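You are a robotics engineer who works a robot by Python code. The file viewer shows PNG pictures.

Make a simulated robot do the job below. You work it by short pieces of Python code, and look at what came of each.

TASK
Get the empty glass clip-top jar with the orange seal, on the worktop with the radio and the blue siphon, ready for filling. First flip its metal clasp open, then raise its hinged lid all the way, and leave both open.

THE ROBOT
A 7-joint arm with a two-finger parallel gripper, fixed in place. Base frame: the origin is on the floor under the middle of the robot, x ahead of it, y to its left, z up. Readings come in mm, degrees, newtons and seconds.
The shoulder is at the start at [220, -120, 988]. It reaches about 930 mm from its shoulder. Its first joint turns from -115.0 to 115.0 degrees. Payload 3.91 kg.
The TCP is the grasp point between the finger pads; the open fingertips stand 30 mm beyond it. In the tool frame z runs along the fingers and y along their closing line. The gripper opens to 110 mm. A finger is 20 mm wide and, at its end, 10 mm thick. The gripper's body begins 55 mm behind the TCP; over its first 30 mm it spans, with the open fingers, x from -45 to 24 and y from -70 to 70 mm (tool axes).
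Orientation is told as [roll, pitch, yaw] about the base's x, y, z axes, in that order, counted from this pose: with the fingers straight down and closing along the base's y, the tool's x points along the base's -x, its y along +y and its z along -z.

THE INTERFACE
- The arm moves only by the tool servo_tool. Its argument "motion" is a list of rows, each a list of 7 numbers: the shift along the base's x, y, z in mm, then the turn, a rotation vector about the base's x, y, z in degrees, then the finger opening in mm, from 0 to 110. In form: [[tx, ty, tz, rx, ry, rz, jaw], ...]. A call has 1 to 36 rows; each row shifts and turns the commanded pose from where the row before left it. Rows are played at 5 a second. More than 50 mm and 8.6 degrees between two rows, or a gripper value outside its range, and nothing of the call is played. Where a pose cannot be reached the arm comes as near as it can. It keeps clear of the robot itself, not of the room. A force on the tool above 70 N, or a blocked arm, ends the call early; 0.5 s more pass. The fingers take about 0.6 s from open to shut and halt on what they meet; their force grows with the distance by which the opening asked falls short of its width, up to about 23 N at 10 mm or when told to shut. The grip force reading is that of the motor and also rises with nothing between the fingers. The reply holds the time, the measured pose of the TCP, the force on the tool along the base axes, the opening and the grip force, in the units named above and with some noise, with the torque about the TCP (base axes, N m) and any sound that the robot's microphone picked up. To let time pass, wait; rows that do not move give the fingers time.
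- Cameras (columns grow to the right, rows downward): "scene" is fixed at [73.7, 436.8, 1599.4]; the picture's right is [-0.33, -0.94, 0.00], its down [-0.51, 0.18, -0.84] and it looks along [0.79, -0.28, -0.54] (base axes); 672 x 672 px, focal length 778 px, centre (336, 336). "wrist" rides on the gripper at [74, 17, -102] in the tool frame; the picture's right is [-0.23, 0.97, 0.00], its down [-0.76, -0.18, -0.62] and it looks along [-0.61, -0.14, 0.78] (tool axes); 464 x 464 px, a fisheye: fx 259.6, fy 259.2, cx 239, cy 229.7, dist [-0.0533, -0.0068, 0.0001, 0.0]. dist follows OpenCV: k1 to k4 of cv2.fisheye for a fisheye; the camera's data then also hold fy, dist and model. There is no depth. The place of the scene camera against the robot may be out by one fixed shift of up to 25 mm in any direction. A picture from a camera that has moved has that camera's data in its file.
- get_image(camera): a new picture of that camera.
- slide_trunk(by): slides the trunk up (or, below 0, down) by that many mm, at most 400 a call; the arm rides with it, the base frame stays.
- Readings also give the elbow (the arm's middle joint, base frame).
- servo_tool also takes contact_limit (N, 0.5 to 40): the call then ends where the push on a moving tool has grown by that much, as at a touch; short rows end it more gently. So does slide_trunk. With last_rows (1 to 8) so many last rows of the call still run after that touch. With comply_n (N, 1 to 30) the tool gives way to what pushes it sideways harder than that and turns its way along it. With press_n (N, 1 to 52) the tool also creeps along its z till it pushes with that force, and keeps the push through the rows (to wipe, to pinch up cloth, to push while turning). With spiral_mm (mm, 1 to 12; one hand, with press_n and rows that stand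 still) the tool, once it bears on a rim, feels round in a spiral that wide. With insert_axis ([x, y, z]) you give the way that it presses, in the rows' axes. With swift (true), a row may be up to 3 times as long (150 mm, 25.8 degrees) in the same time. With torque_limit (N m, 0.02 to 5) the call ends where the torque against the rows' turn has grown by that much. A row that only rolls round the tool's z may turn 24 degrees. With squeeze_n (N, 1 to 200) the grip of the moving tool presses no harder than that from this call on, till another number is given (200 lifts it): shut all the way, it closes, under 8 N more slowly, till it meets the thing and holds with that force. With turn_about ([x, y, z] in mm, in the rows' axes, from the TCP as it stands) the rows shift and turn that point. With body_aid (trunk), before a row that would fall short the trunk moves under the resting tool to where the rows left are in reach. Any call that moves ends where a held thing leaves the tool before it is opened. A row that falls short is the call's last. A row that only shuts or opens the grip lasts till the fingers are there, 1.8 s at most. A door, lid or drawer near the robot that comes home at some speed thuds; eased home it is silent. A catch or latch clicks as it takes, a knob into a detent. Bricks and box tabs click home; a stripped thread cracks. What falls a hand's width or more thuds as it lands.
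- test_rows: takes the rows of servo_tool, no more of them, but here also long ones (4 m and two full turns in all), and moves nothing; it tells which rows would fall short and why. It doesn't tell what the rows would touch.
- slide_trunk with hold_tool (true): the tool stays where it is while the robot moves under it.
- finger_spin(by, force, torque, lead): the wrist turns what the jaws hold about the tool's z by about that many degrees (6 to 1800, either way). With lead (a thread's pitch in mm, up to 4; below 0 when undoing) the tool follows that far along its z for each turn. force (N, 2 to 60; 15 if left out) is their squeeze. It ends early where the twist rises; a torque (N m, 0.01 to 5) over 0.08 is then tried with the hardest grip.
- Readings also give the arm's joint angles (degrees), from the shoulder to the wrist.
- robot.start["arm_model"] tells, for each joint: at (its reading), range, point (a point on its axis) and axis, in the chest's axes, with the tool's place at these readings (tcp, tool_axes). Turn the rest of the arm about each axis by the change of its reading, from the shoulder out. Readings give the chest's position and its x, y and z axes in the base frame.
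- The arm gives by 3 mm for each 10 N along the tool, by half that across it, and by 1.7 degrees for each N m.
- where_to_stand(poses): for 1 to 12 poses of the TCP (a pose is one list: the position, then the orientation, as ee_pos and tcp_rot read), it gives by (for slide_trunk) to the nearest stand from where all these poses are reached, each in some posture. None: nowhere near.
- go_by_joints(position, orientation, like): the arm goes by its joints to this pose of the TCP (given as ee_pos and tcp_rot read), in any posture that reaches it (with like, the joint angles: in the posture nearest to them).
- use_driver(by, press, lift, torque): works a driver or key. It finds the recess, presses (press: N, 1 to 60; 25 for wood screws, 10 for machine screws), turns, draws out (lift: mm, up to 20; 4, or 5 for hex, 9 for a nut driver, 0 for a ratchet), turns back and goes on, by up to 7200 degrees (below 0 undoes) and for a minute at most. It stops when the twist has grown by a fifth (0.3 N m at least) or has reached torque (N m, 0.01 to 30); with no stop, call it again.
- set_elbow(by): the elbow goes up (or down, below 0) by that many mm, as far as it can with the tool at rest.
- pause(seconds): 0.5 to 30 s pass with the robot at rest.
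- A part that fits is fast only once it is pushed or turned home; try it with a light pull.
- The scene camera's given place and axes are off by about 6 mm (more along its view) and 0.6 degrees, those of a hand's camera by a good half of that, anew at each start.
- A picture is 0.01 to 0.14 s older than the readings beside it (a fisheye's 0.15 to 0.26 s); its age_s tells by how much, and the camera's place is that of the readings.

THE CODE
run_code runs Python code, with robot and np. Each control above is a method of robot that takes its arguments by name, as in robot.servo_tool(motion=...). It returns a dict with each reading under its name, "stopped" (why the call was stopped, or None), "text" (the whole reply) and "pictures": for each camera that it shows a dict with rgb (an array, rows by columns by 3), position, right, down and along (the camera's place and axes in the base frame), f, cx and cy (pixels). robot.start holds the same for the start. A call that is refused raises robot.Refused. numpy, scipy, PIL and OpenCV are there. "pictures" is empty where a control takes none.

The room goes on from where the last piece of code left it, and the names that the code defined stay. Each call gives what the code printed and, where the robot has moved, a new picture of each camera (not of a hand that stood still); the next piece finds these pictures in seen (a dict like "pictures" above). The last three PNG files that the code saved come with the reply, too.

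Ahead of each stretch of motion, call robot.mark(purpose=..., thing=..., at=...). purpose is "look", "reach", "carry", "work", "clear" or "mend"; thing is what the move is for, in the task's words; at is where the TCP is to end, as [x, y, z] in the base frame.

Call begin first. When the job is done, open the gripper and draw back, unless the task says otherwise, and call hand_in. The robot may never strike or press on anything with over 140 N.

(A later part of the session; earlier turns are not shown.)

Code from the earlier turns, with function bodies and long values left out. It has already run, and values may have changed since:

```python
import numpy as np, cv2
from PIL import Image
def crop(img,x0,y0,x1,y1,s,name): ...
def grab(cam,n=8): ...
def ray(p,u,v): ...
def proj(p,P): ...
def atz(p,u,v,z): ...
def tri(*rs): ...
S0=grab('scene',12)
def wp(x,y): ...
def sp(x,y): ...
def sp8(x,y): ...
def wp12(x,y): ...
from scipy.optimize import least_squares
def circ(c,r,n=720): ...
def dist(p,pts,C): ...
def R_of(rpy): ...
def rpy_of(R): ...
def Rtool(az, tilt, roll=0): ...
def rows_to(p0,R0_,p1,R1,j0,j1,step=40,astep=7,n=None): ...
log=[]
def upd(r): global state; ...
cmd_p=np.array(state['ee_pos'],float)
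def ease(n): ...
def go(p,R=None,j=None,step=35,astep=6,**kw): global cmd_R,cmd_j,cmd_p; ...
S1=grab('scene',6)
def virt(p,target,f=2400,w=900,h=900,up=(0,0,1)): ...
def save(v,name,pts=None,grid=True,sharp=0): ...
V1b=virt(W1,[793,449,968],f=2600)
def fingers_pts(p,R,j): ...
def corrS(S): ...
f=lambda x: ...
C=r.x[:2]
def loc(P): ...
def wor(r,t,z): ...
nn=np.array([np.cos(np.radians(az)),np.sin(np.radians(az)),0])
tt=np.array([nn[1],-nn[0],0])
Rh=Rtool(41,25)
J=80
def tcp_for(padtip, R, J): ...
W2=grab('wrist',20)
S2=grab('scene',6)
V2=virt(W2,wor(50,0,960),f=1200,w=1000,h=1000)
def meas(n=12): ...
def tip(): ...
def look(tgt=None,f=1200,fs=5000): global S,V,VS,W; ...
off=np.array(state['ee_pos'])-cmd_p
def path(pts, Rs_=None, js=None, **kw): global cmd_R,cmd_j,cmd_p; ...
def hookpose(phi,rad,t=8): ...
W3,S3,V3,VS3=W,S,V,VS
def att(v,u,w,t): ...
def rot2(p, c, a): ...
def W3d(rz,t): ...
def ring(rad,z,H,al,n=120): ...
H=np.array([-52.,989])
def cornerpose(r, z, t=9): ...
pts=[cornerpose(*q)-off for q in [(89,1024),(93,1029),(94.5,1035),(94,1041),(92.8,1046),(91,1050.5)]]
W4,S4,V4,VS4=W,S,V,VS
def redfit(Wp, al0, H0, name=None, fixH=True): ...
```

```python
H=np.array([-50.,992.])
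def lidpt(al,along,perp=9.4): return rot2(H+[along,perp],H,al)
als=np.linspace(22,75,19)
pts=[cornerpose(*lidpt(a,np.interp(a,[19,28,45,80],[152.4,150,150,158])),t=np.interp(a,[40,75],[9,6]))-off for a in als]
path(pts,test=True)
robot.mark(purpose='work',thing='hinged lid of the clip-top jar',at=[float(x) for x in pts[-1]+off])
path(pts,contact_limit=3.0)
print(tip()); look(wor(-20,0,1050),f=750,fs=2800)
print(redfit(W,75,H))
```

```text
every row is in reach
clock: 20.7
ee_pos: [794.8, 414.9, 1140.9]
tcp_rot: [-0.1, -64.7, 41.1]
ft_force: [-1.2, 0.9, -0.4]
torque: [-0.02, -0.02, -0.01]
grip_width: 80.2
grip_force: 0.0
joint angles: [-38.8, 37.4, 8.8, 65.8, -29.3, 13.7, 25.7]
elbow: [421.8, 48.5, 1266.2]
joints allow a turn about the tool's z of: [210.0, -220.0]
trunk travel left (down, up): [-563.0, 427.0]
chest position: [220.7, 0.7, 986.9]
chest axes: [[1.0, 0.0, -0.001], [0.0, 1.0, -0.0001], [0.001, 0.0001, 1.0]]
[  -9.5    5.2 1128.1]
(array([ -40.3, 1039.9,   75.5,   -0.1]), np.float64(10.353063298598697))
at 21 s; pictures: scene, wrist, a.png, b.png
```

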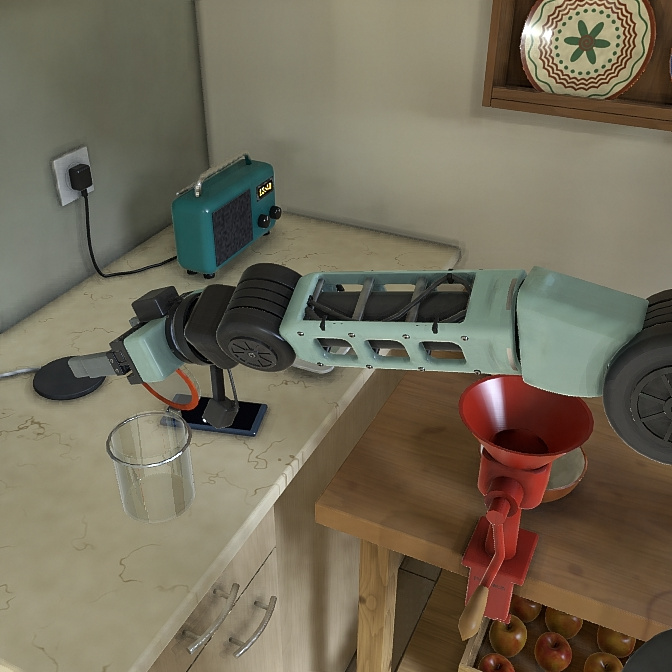

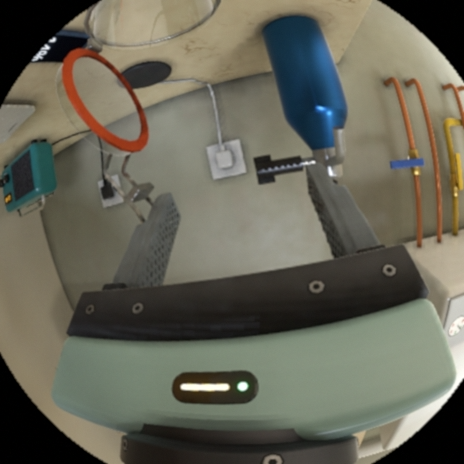

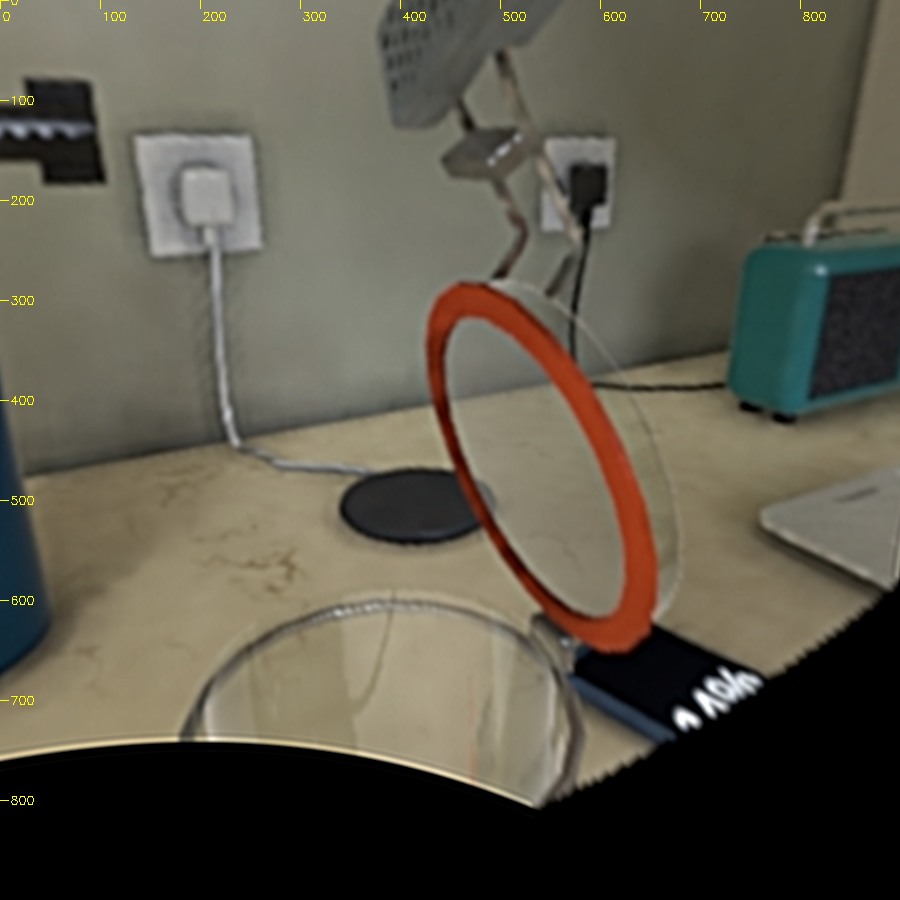

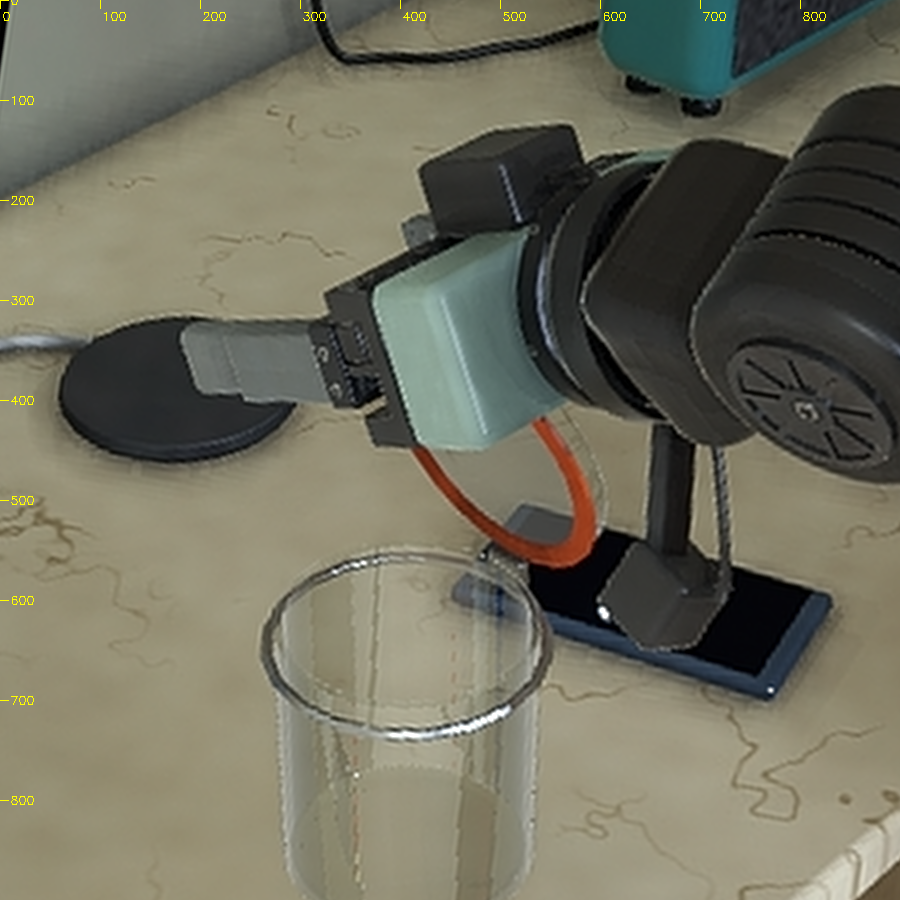

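```python
W5,S5=W,S
def lidpose(a):
    if a<=91:
        r,z=lidpt(a,np.interp(a,[75,91],[157,165]))
    else:
        r,z=lidpt(a,np.interp(a,[91,100],[143,146])); z+=22
    return cornerpose(r,z,t=6)
def neckfit(Sx):
    # shift of the neck wire's near arc and of the jar's foot against the start picture
    out=[]
    for (x0,y0,x1,y1) in [(140,452,186,468),(122,490,198,526)]:
        a=cv2.cvtColor(S0['rgb'],cv2.COLOR_RGB2GRAY).astype(np.float32); b=cv2.cvtColor(Sx['rgb'],cv2.COLOR_RGB2GRAY).astype(np.float32)
        a=cv2.resize(a[y0:y1,x0:x1],None,fx=4,fy=4,interpolation=cv2.INTER_CUBIC); b=cv2.resize(b[y0-12:y1+12,x0-12:x1+12],None,fx=4,fy=4,interpolation=cv2.INTER_CUBIC)
        m=cv2.matchTemplate(b,a,cv2.TM_CCOEFF_NORMED); _,mx,_,l=cv2.minMaxLoc(m); out.append((l[0]/4-12,l[1]/4-12,round(mx,2)))
    return out
print(neckfit(S))
pts=[lidpose(a)-off for a in np.linspace(77.5,97,9)]
robot.mark(purpose='work',thing='hinged lid of the clip-top jar',at=[float(x) for x in pts[-1]+off])
path(pts,contact_limit=2.5)
print(tip()); look(wor(-45,0,1065),f=750,fs=2800)
print(redfit(W,97,H),neckfit(S))
```

```text
[(-0.75, 0.0, 0.71), (-1.25, 0.5, 0.81)]
clock: 23.5
ee_pos: [836.3, 372.9, 1151.2]
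tcp_rot: [-0.1, -64.7, 41.1]
ft_force: [-0.4, 0.0, -0.9]
torque: [-0.01, -0.01, 0.0]
grip_width: 80.2
grip_force: 0.0
joint angles: [-26.9, 39.1, 21.2, 62.9, -29.7, 16.2, 17.8]
elbow: [454.7, 13.9, 1263.4]
joints allow a turn about the tool's z of: [220.0, -210.0]
trunk travel left (down, up): [-563.0, 427.0]
chest position: [220.8, 0.6, 987.2]
chest axes: [[1.0, 0.0, -0.0011], [0.0, 1.0, 0.0], [0.0011, 0.0, 1.0]]
[ -68.5    4.8 1138.4]
(array([ -58.5, 1038.5,   98.4,   -0.3]), np.float64(10.80988999319426)) [(-0.75, 0.0, 0.61), (-1.25, 0.5, 0.81)]
at 24 s; pictures: scene, wrist, a.png, b.png
```

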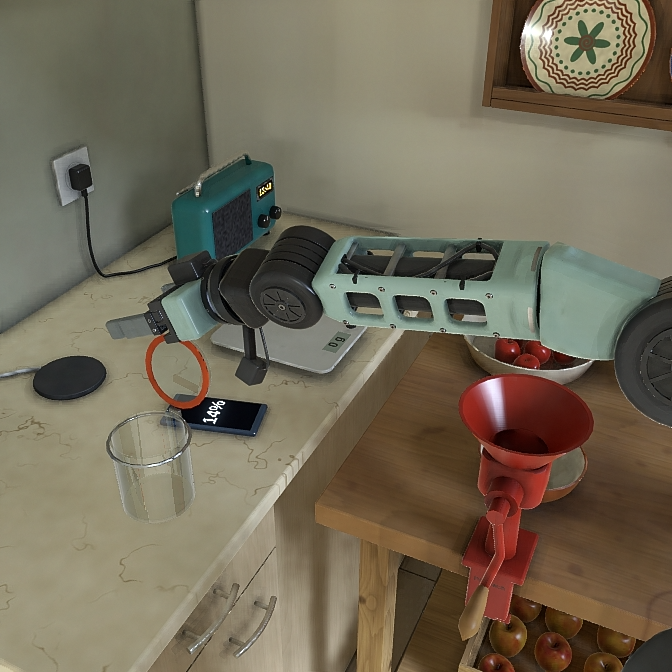

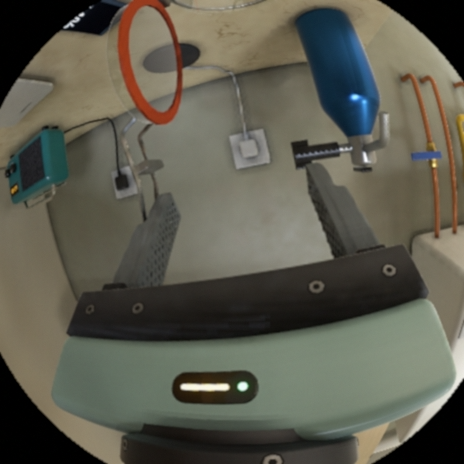

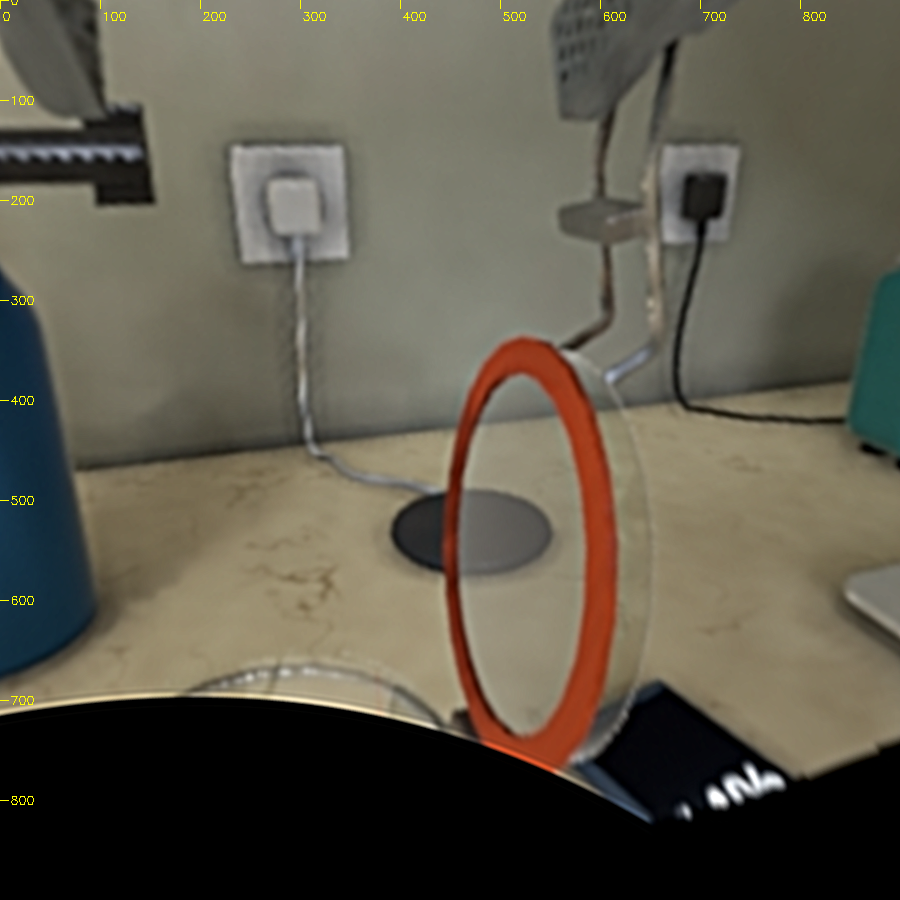

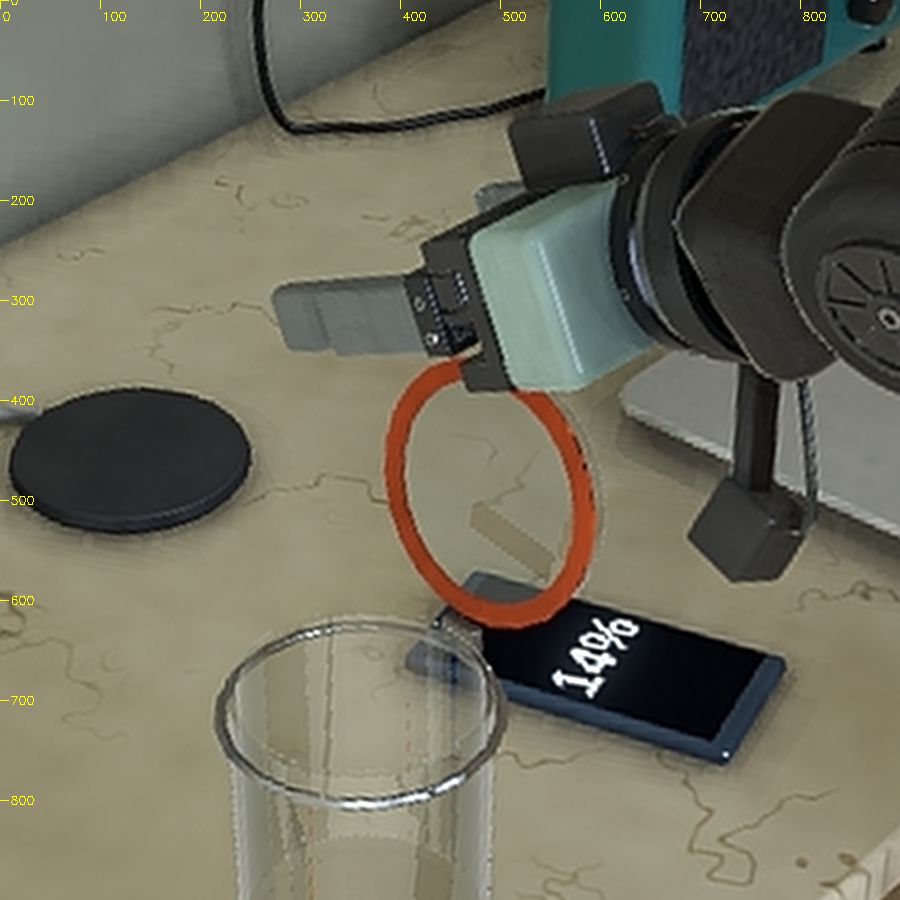

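```python
W6,S6=W,S
cur=97
def more(a1):
    global cur
    pts=[lidpose(a)-off for a in np.linspace(cur,a1,max(2,int(np.ceil(abs(a1-cur)/2)))+1)[1:]]
    robot.mark(purpose='work',thing='hinged lid of the clip-top jar',at=[float(x) for x in pts[-1]+off])
    path(pts,contact_limit=2.0); cur=a1
    print(tip()); look(wor(-55,0,1065),f=750,fs=2800)
    print(redfit(W,a1,H),redfit(S,a1,H),neckfit(S))
more(105)
```

```text
clock: 24.8
ee_pos: [849.6, 358.9, 1146.2]
tcp_rot: [-0.1, -64.7, 41.2]
ft_force: [-0.5, 0.1, -0.7]
torque: [0.0, 0.0, 0.05]
grip_width: 80.1
grip_force: 0.0
joint angles: [-23.9, 39.9, 23.7, 62.8, -29.1, 15.8, 15.1]
elbow: [461.0, 3.6, 1257.9]
joints allow a turn about the tool's z of: [220.0, -210.0]
trunk travel left (down, up): [-563.0, 427.0]
chest position: [220.8, 0.6, 987.2]
chest axes: [[1.0, 0.0001, -0.0011], [-0.0001, 1.0, 0.0], [0.0011, 0.0, 1.0]]
[ -87.7    4.4 1133.4]
(array([ -67.9, 1036.5,  105.3,    1.1]), np.float64(10.72740953488782)) (array([ -71. , 1035.2,  106.3,   -0. ]), np.float64(2.022839910252252)) [(0.5, -1.75, 0.6), (-1.0, -0.75, 0.81)]
at 25 s; pictures: scene, wrist, a.png, b.png
```

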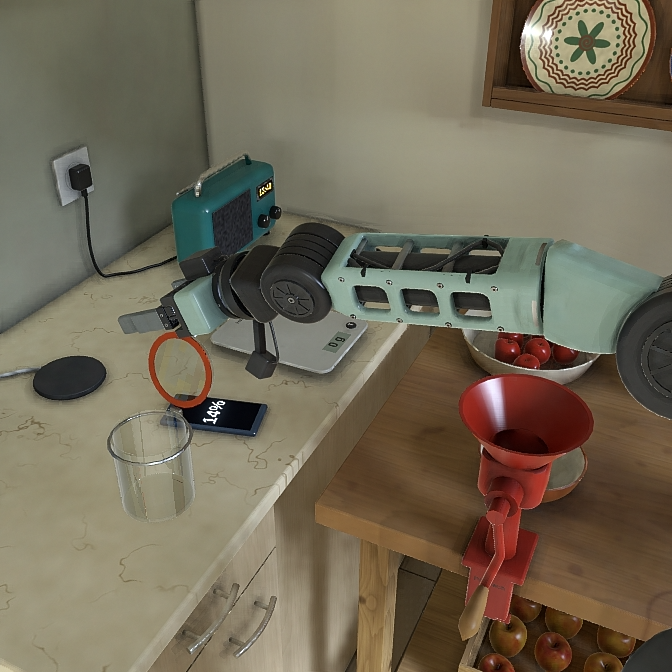

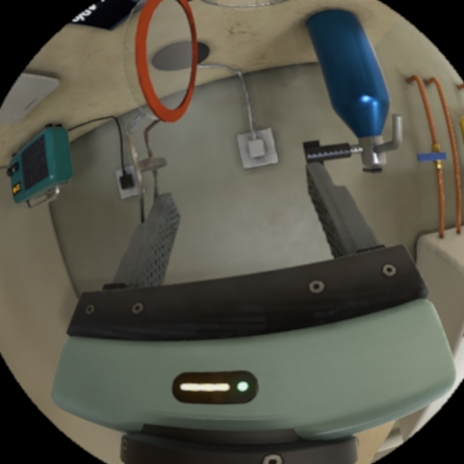

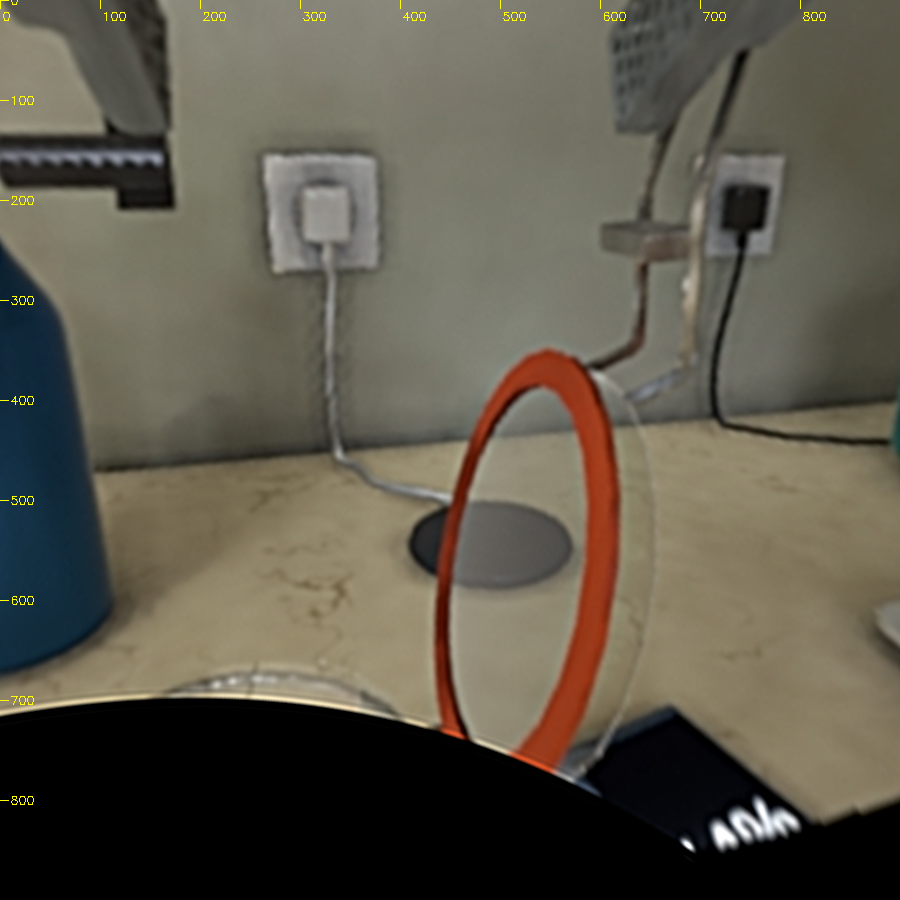

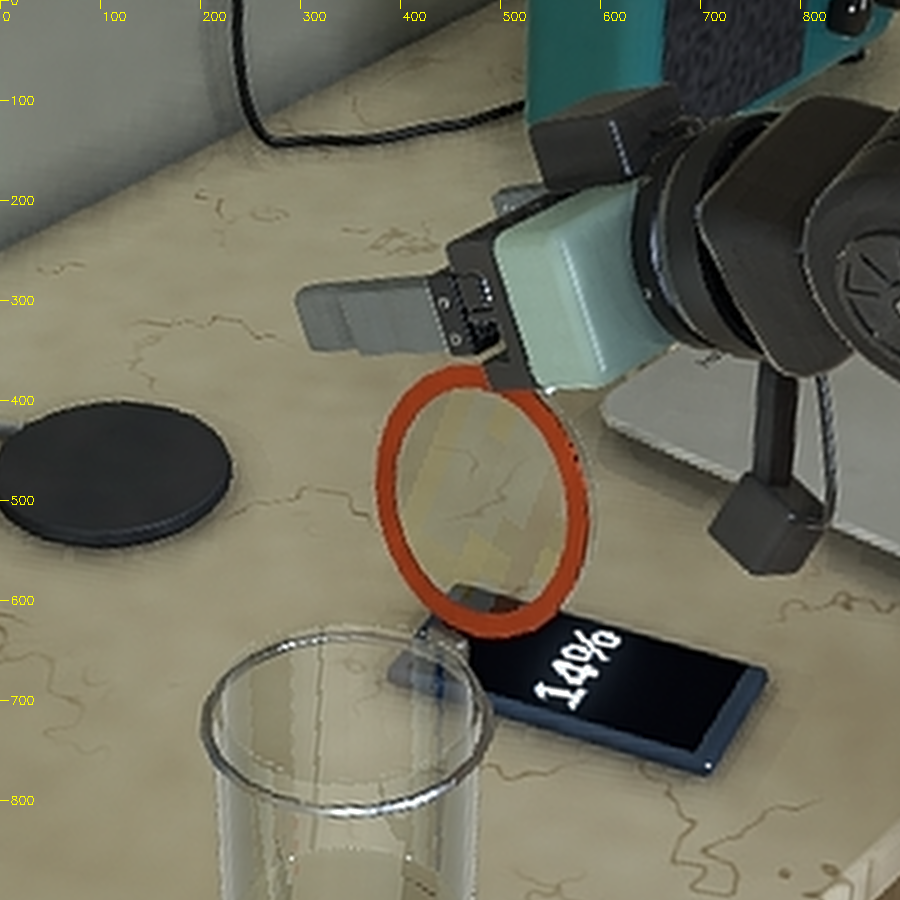

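```python
W7,S7,V7=W,S,V
for n,a,t in [('near knee',(685,376),-11),('near pin',(630,400),-11),('far knee',(636,347),11),('far pin',(590,368),11),('near tooth',(695,243),-11),('near bend',(700,180),-11),('near tail',(742,55),-9)]: print(n,att(V7,*a,t))
V6=virt(W6,wor(-45,0,1065),f=750)
for n,a,t in [('near knee',(656,348),-11),('near pin',(610,380),-11),('far knee',(607,320),11),('far pin',(568,345),11),('near bend',(648,165),-11),('near tail',(670,48),-9)]: print('6',n,att(V6,*a,t))
def shift(A,B,box):
    x0,y0,x1,y1=box
    g=lambda I:cv2.GaussianBlur(I[y0:y1,x0:x1].astype(np.float32)[...,0]-I[y0:y1,x0:x1].astype(np.float32)[...,1],(0,0),0.8)
    w=np.eye(2,3,dtype=np.float32)
    try:
        cc,w=cv2.findTransformECC(g(A),g(B),w,cv2.MOTION_TRANSLATION,(3,100,1e-5))
        return np.round(w[:,2],2).tolist(),round(cc,2)
    except Exception as e: return None
for i,r in enumerate(log):
    I=r['pictures']['scene']['rgb']
    print(i,r['clock'],shift(S0['rgb'],I,(105,398,198,436)),neckfit({'rgb':I}),r['ft_force'],r['torque'])
tiles=[cv2.resize(r['pictures']['scene']['rgb'][320:530,70:230],None,fx=2.5,fy=2.5,interpolation=cv2.INTER_CUBIC) for r in log[2:]]
while len(tiles)%4: tiles.append(tiles[0]*0)
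Image.fromarray(np.vstack([np.hstack(tiles[i:i+4]) for i in range(0,len(tiles),4)])).save('a.png')
A=S6['rgb'][320:530,90:230];B=S7['rgb'][320:530,90:230]
Image.fromarray(cv2.resize(np.hstack([A,B,np.clip(128+2*(B.astype(int)-A),0,255).astype(np.uint8)]),None,fx=4,fy=4,interpolation=cv2.INTER_CUBIC)).save('b.png')
```

```text
near knee [-101.3  -11.  1081. ]
near pin [ -89.5  -11.  1076.8]
far knee [-101.5   11.  1081.5]
far pin [ -90.5   11.  1077.3]
near tooth [ -99.9  -11.  1107.1]
near bend [ -99.4  -11.  1118.3]
near tail [-106.   -9. 1139.]
6 near knee [ -86.   -11.  1086.9]
6 near pin [ -75.9  -11.  1081.1]
6 far knee [ -86.6   11.  1087.8]
6 far pin [ -77.1   11.  1082.6]
6 near bend [ -79.9  -11.  1122.2]
6 near tail [ -83.3   -9.  1141.6]
Traceback (most recent call last):
  File "code20", line 15, in <module>
    I=r['pictures']['scene']['rgb']
      ~~~~~~~~~~~~~^^^^^^^^^
KeyError: 'scene'
at 25 s; pictures: none, as the robot has not moved
```

```python
def shift(A,B,box):
    x0,y0,x1,y1=box
    g=lambda I:cv2.GaussianBlur(I[y0:y1,x0:x1].astype(np.float32).mean(2),(0,0),0.8)
    w=np.eye(2,3,dtype=np.float32)
    try:
        cc,w=cv2.findTransformECC(g(A),g(B),w,cv2.MOTION_TRANSLATION,(3,100,1e-5))
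        return [round(float(x),2) for x in w[:,2]],round(cc,2)
    except Exception as e: return None
for n,Sx in dict(S5=S5,S6=S6,S7=S7).items():
    print(n,[shift(S5['rgb'],Sx['rgb'],b) for b in [(102,436,122,466),(178,432,200,462),(120,456,180,472),(122,500,198,526),(165,400,188,418)]])
A=S6['rgb'][320:530,90:230];B=S7['rgb'][320:530,90:230]
Image.fromarray(cv2.resize(np.hstack([A,B,np.clip(128+2*(B.astype(int)-A),0,255).astype(np.uint8)]),None,fx=4,fy=4,interpolation=cv2.INTER_CUBIC)).save('b.png')
print([ (r['ft_force'],r['torque']) for r in log])
print([l for r in log for l in r['text'].split('\n') if 'sound' in l or 'click' in l or 'heard' in l])
```

```text
S5 [([0.0, 0.0], 1.0), ([0.0, 0.0], 1.0), ([0.0, -0.0], 1.0), ([0.0, 0.0], 1.0), ([-0.0, -0.0], 1.0)]
S6 [([-0.01, -0.09], 0.99), ([-0.12, 0.15], 0.93), ([-0.14, 0.07], 0.89), ([0.05, -0.47], 0.94), ([-0.0, -0.34], 0.94)]
S7 [([0.84, -2.04], 0.99), ([0.63, -0.57], 0.94), ([0.5, -1.41], 0.96), ([0.08, -1.81], 0.85), ([1.49, -1.3], 0.94)]
[([-0.1, -0.3, 0.1], [0.03, 0.02, 0.02]), ([0.0, -0.1, -0.2], [0.05, 0.01, 0.01]), ([-0.3, -0.5, 0.5], [0.01, 0.04, -0.03]), ([-0.5, -0.9, -0.1], [-0.01, 0.0, -0.02]), ([-0.7, 0.6, -0.3], [0.01, 0.0, 0.01]), ([-0.4, -0.4, -0.1], [0.04, 0.01, -0.01]), ([-1.2, 0.9, -0.4], [-0.02, -0.02, -0.01]), ([-0.4, 0.0, -0.9], [-0.01, -0.01, 0.0]), ([-0.5, 0.1, -0.7], [0.0, 0.0, 0.05])]
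[]
at 25 s; pictures: b.png
```

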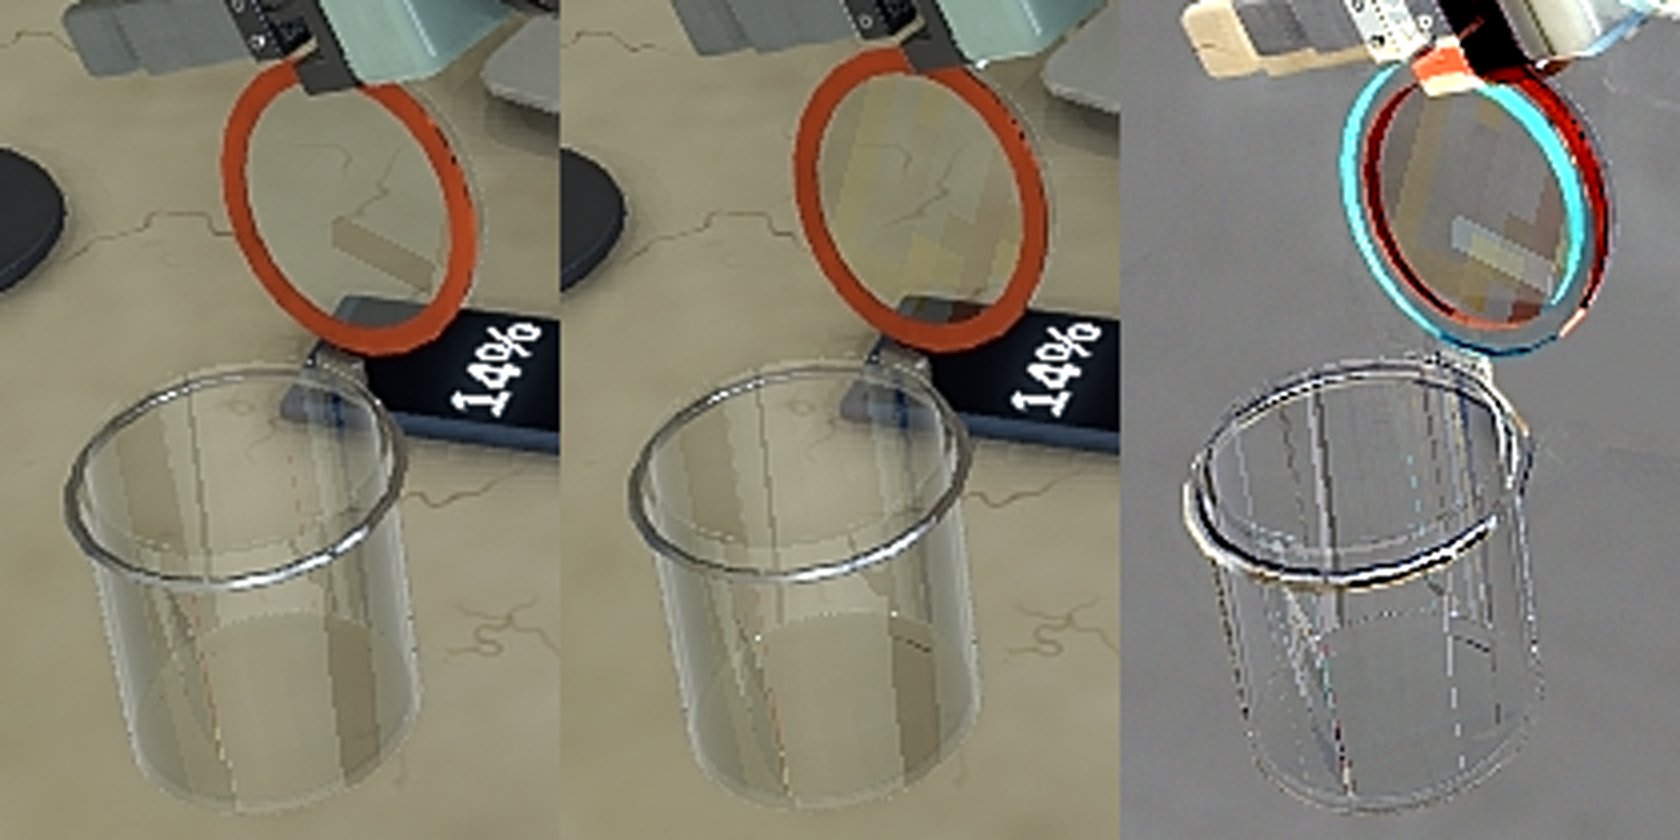

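```python
for n,Sx in dict(S1=S1,S2=S2,S3=S3,S4=S4,S5=S5,S6=S6).items():
    print(n,[shift(S0['rgb'],Sx['rgb'],b) for b in [(104,447,111,457),(186,437,197,452),(140,458,178,470),(186,465,200,495),(30,355,110,402)]])
tiles=[virt(corrS(Sx) if Sx is S0 or Sx is S2 else Sx,wor(50,0,960),f=5000)['rgb'][0:480,340:900] for Sx in (S2,S3,S5,S6)]
Image.fromarray(np.vstack([np.hstack(tiles[:2]),np.hstack(tiles[2:])])).save('a.png')
save(virt(S5,wor(50,0,960),f=5000),'b.png')
# wall silhouettes in the wrist views
for n,Wx in dict(W2=W2,W3=W3,W4=W4).items():
    v=virt(Wx,wor(0,0,930),f=900); g=v['rgb'][440:470].astype(float).mean((0,2)); d=np.abs(np.gradient(cv2.GaussianBlur(g[None],(0,0),2)[0]))
    o=v['position']; D=np.linalg.norm(C-o[:2]); D3=np.linalg.norm(wor(0,0,930)-o); e=900*np.tan(np.arcsin(46.4/D))*D/D3
    L=int(450-e);Rr=int(450+e)
    print(n,L,np.round(g[L-24:L+10:2]),Rr,np.round(g[Rr-20:Rr+16:2]), 'mm/px',D3/900)
```

```text
S1 [([-0.01, -0.03], 1.0), ([-1.55, 1.01], 0.78), None, None, ([-0.0, 0.01], 1.0)]
S2 [([0.02, 0.01], 1.0), ([0.02, -0.12], 0.98), ([-0.26, 0.08], 0.9), ([-1.46, -10.05], 0.43), ([0.01, -0.01], 1.0)]
S3 [None, ([0.75, -2.19], 0.56), None, None, ([0.01, -0.0], 1.0)]
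S4 [None, None, None, ([0.85, -2.3], 0.47), ([0.03, -0.03], 1.0)]
S5 [None, ([-1.0, -1.18], 0.94), ([-1.61, 0.4], 0.87), None, ([-1.56, 1.06], 0.76)]
S6 [None, ([-0.96, -1.2], 0.93), None, None, ([0.04, 0.08], 1.0)]
W2 252 [127. 127. 127. 127. 127. 126. 126. 127. 129. 133. 139. 145. 148. 147.
 143. 139. 137.] 647 [118. 113. 113. 117. 123. 125. 119. 104.  86.  72.  64.  62.  62.  62.
  62.  62.  61.  61.] mm/px 0.24079817050394692
W3 255 [144. 144. 143. 143. 143. 142. 142. 142. 141. 141. 140. 140. 142. 146.
 148. 147. 144.] 644 [127. 129. 132. 137. 142. 142. 136. 125. 116. 114. 116. 118. 119. 122.
 128. 137. 147. 155.] mm/px 0.24478207405324834
W4 268 [127. 127. 126. 126. 126. 126. 125. 125. 125. 125. 125. 126. 130. 137.
 143. 146. 144.] 631 [123. 125. 124. 122. 122. 126. 132. 135. 131. 118. 103.  90.  78.  71.
  75.  82.  73.  40.] mm/px 0.2611266852942134
at 25 s; pictures: a.png, b.png
```

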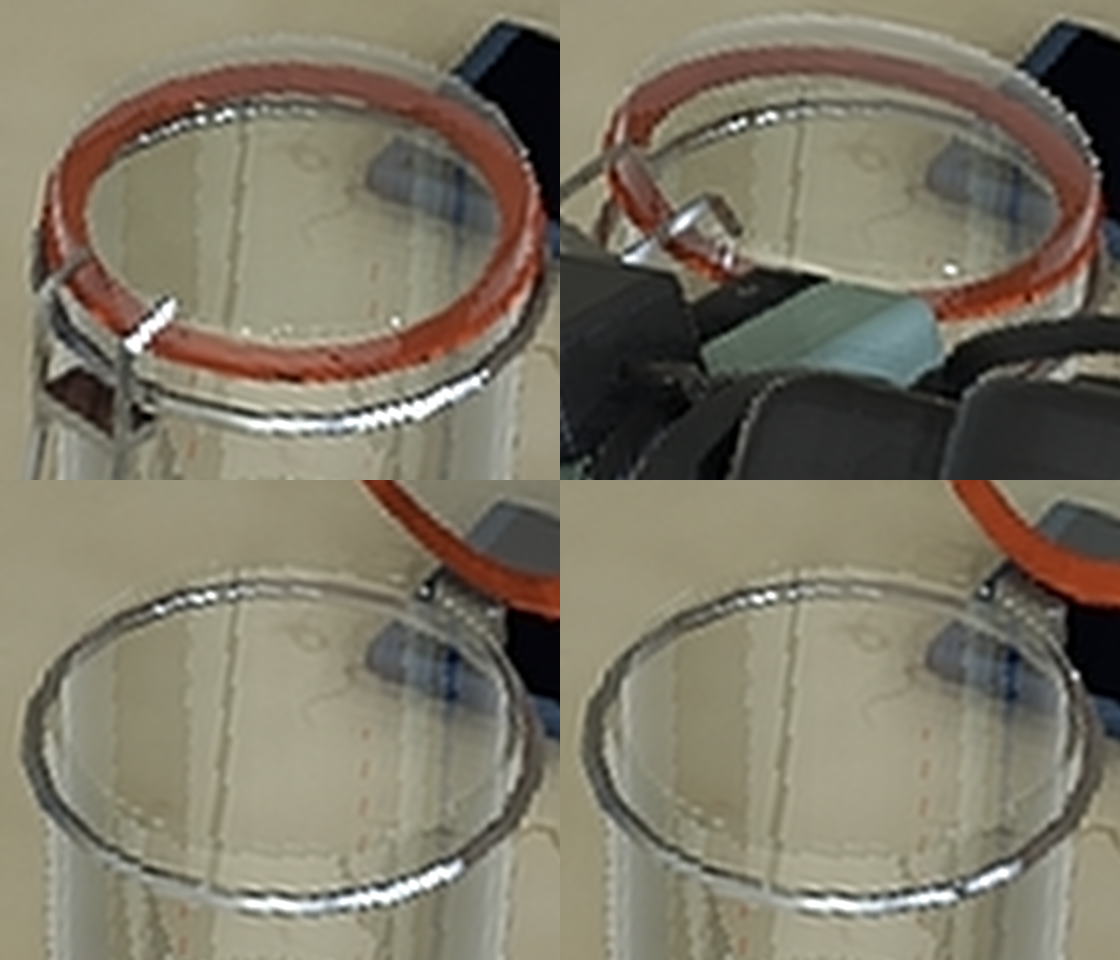

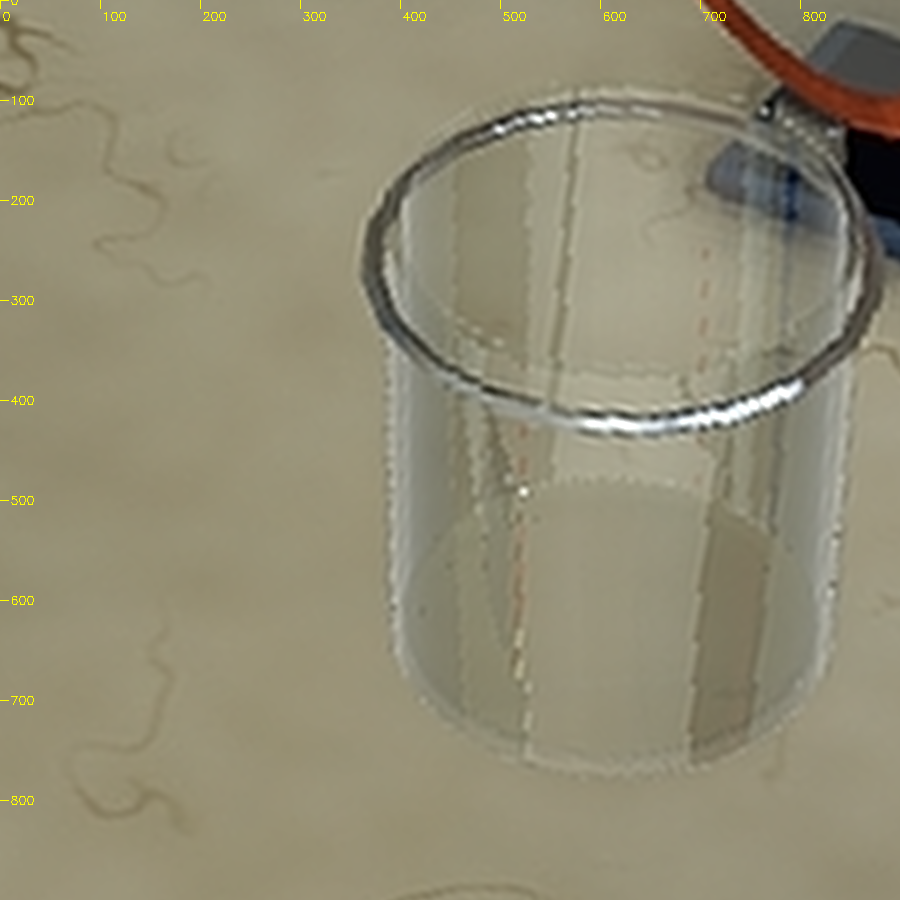

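```python
P=cmd_p+22*nn+np.array([0,0,5.])
robot.mark(purpose='clear',thing='hinged lid of the clip-top jar',at=[float(x) for x in P+off])
d=P-cmd_p
path([cmd_p+d*s for s in (0.08,0.17,0.27,0.4,0.6,0.82,1.0)])
print(tip()); look(wor(-75,0,1085),f=1000,fs=2800)
W8,S8,V8=W,S,V
print(redfit(W,104,H),redfit(S,104,H),neckfit(S))
```

```text
clock: 26.6
ee_pos: [835.2, 374.9, 1154.3]
tcp_rot: [-0.2, -64.7, 41.1]
ft_force: [-0.4, -0.4, 0.2]
torque: [0.0, 0.01, 0.04]
grip_width: 80.2
grip_force: 0.1
joint angles: [-27.3, 39.0, 20.8, 62.8, -29.5, 16.4, 17.9]
elbow: [453.2, 15.0, 1262.6]
joints allow a turn about the tool's z of: [220.0, -210.0]
trunk travel left (down, up): [-563.0, 427.0]
chest position: [220.7, 0.6, 987.2]
chest axes: [[1.0, 0.0, -0.001], [0.0, 1.0, 0.0], [0.001, 0.0, 1.0]]
[ -66.4    5.4 1141.5]
(array([ -61.2, 1038.1,  105.1,   -0.8]), np.float64(10.972773900504324)) (array([ -67.8, 1035.9,  104.9,   -0.1]), np.float64(1.965677768856801)) [(-1.0, 0.0, 0.63), (-1.0, 0.25, 0.82)]
at 27 s; pictures: scene, wrist, a.png, b.png
```

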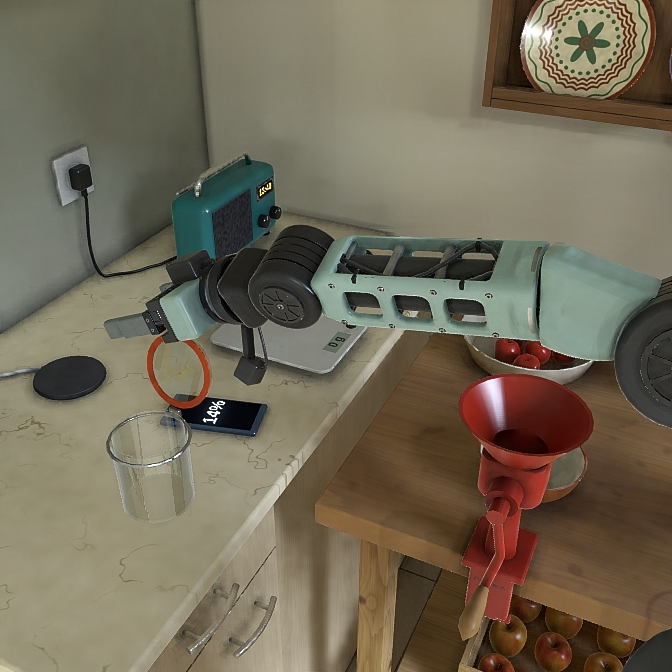

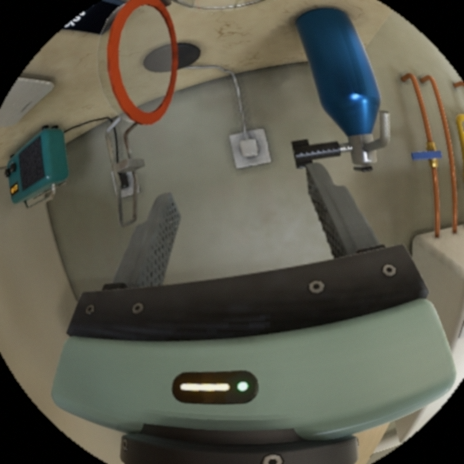

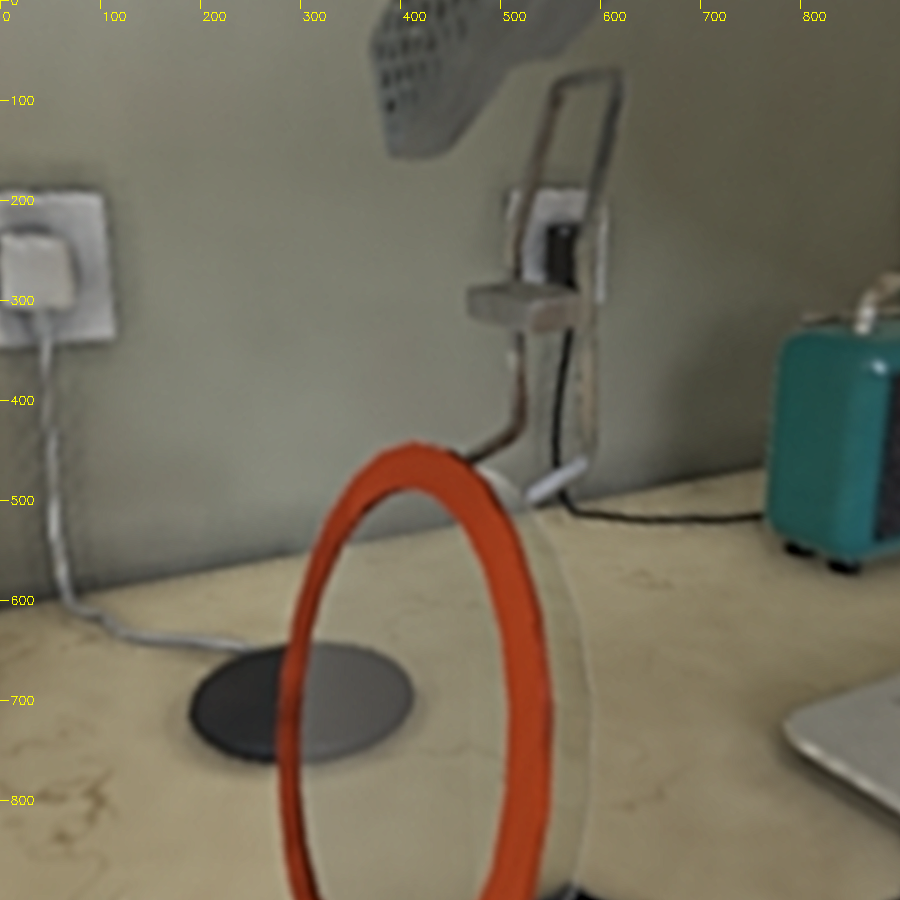

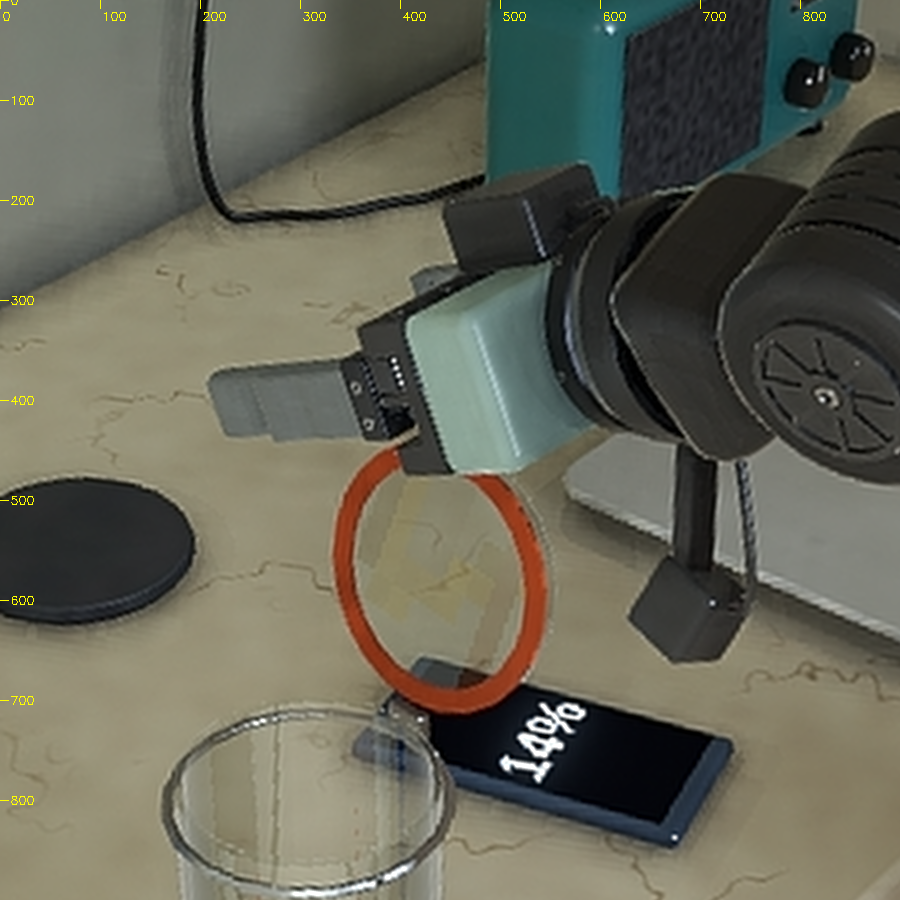

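```python
Q={n:att(V8,*a,t) for n,a,t in [('nk',(588,462),-11),('np',(530,500),-11),('nb',(588,235),-11),('nt',(613,76),-9),('fk',(518,428),11),('ft',(558,88),9),('fb',(519,245),11)]}
for n,q in Q.items(): print(n,q)
Q0={n:att(V1b,*a,t) for n,a,t in [('nk',(497,182),-11),('nb',(487,555),-11),('nt',(385,812),-9),('fk',(448,140),11),('ft',(352,750),9)]}
Q2={n:att(V2,*a,t) for n,a,t in [('nk',(486,240),-11),('nb',(478,452),-11),('nt',(420,612),-9),('fk',(438,275),11),('ft',(378,614),9)]}
ang=lambda a,b: np.degrees(np.arctan2(b[2]-a[2],b[0]-a[0]))
for q in (Q0,Q2):
    print({k:v for k,v in q.items()})
    print([round(ang(Q[a],Q[b])-ang(q[a],q[b])-105,1) for a,b in (('nk','nt'),('fk','ft'),('nk','nb'))])
```

```text
nk [ -95.4  -11.  1082.9]
np [ -84.  -11. 1078.]
nb [ -93.7  -11.  1120.3]
nt [ -98.9   -9.  1144.2]
fk [ -95.5   11.  1083.8]
ft [-101.1    9.  1143.7]
fb [ -95.    11.  1117.4]
{'nk': array([ 56.3, -11. , 995.8]), 'nb': array([ 57.1, -11. , 962.8]), 'nt': array([ 65.9,  -9. , 938.1]), 'fk': array([ 56.7,  11. , 995.5]), 'ft': array([ 66.5,   9. , 936.5])}
[np.float64(68.8), np.float64(70.9), np.float64(71.2)]
{'nk': array([ 57.6, -11. , 998.5]), 'nb': array([ 58.9, -11. , 965.4]), 'nt': array([ 67.2,  -9. , 941.5]), 'fk': array([ 56.5,  11. , 999.7]), 'ft': array([ 67.2,   9. , 941.8])}
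[np.float64(68.7), np.float64(69.8), np.float64(70.2)]
at 27 s; pictures: none, as the robot has not moved
```

```python
d=-135*tt+75*nn+np.array([0,0,60.])
ds,s=ease(8)
pts=[cmd_p+d*x for x in s]; js=[80,80,80,88,97,105,110,110]
path(pts,js=js,test=True)
robot.mark(purpose='clear',thing='clip-top jar',at=[float(x) for x in pts[-1]+off])
path(pts,js=js)
look(wor(-35,0,1020),f=800,fs=2500)
print(redfit(S,105,H),neckfit(S))
```

```text
every row is in reach
clock: 28.7
ee_pos: [686.9, 330.8, 1211.8]
tcp_rot: [0.1, -65.0, 40.9]
ft_force: [-0.2, -0.2, 0.0]
torque: [-0.03, -0.03, 0.0]
grip_width: 110.1
grip_force: 0.2
joint angles: [-38.8, 13.7, 8.2, 91.4, -31.4, 11.6, 31.6]
elbow: [314.8, -35.2, 1351.2]
joints allow a turn about the tool's z of: [220.0, -230.0]
trunk travel left (down, up): [-563.0, 427.0]
chest position: [220.5, 0.5, 987.3]
chest axes: [[1.0, 0.0, -0.0008], [0.0, 1.0, 0.0001], [0.0008, -0.0001, 1.0]]
(array([ -67.6, 1036.2,  105.7,   -0.1]), np.float64(2.0812002314334843)) [(-0.75, 0.0, 0.72), (-1.0, 0.5, 0.83)]
at 29 s; pictures: scene, wrist, a.png, b.png
```

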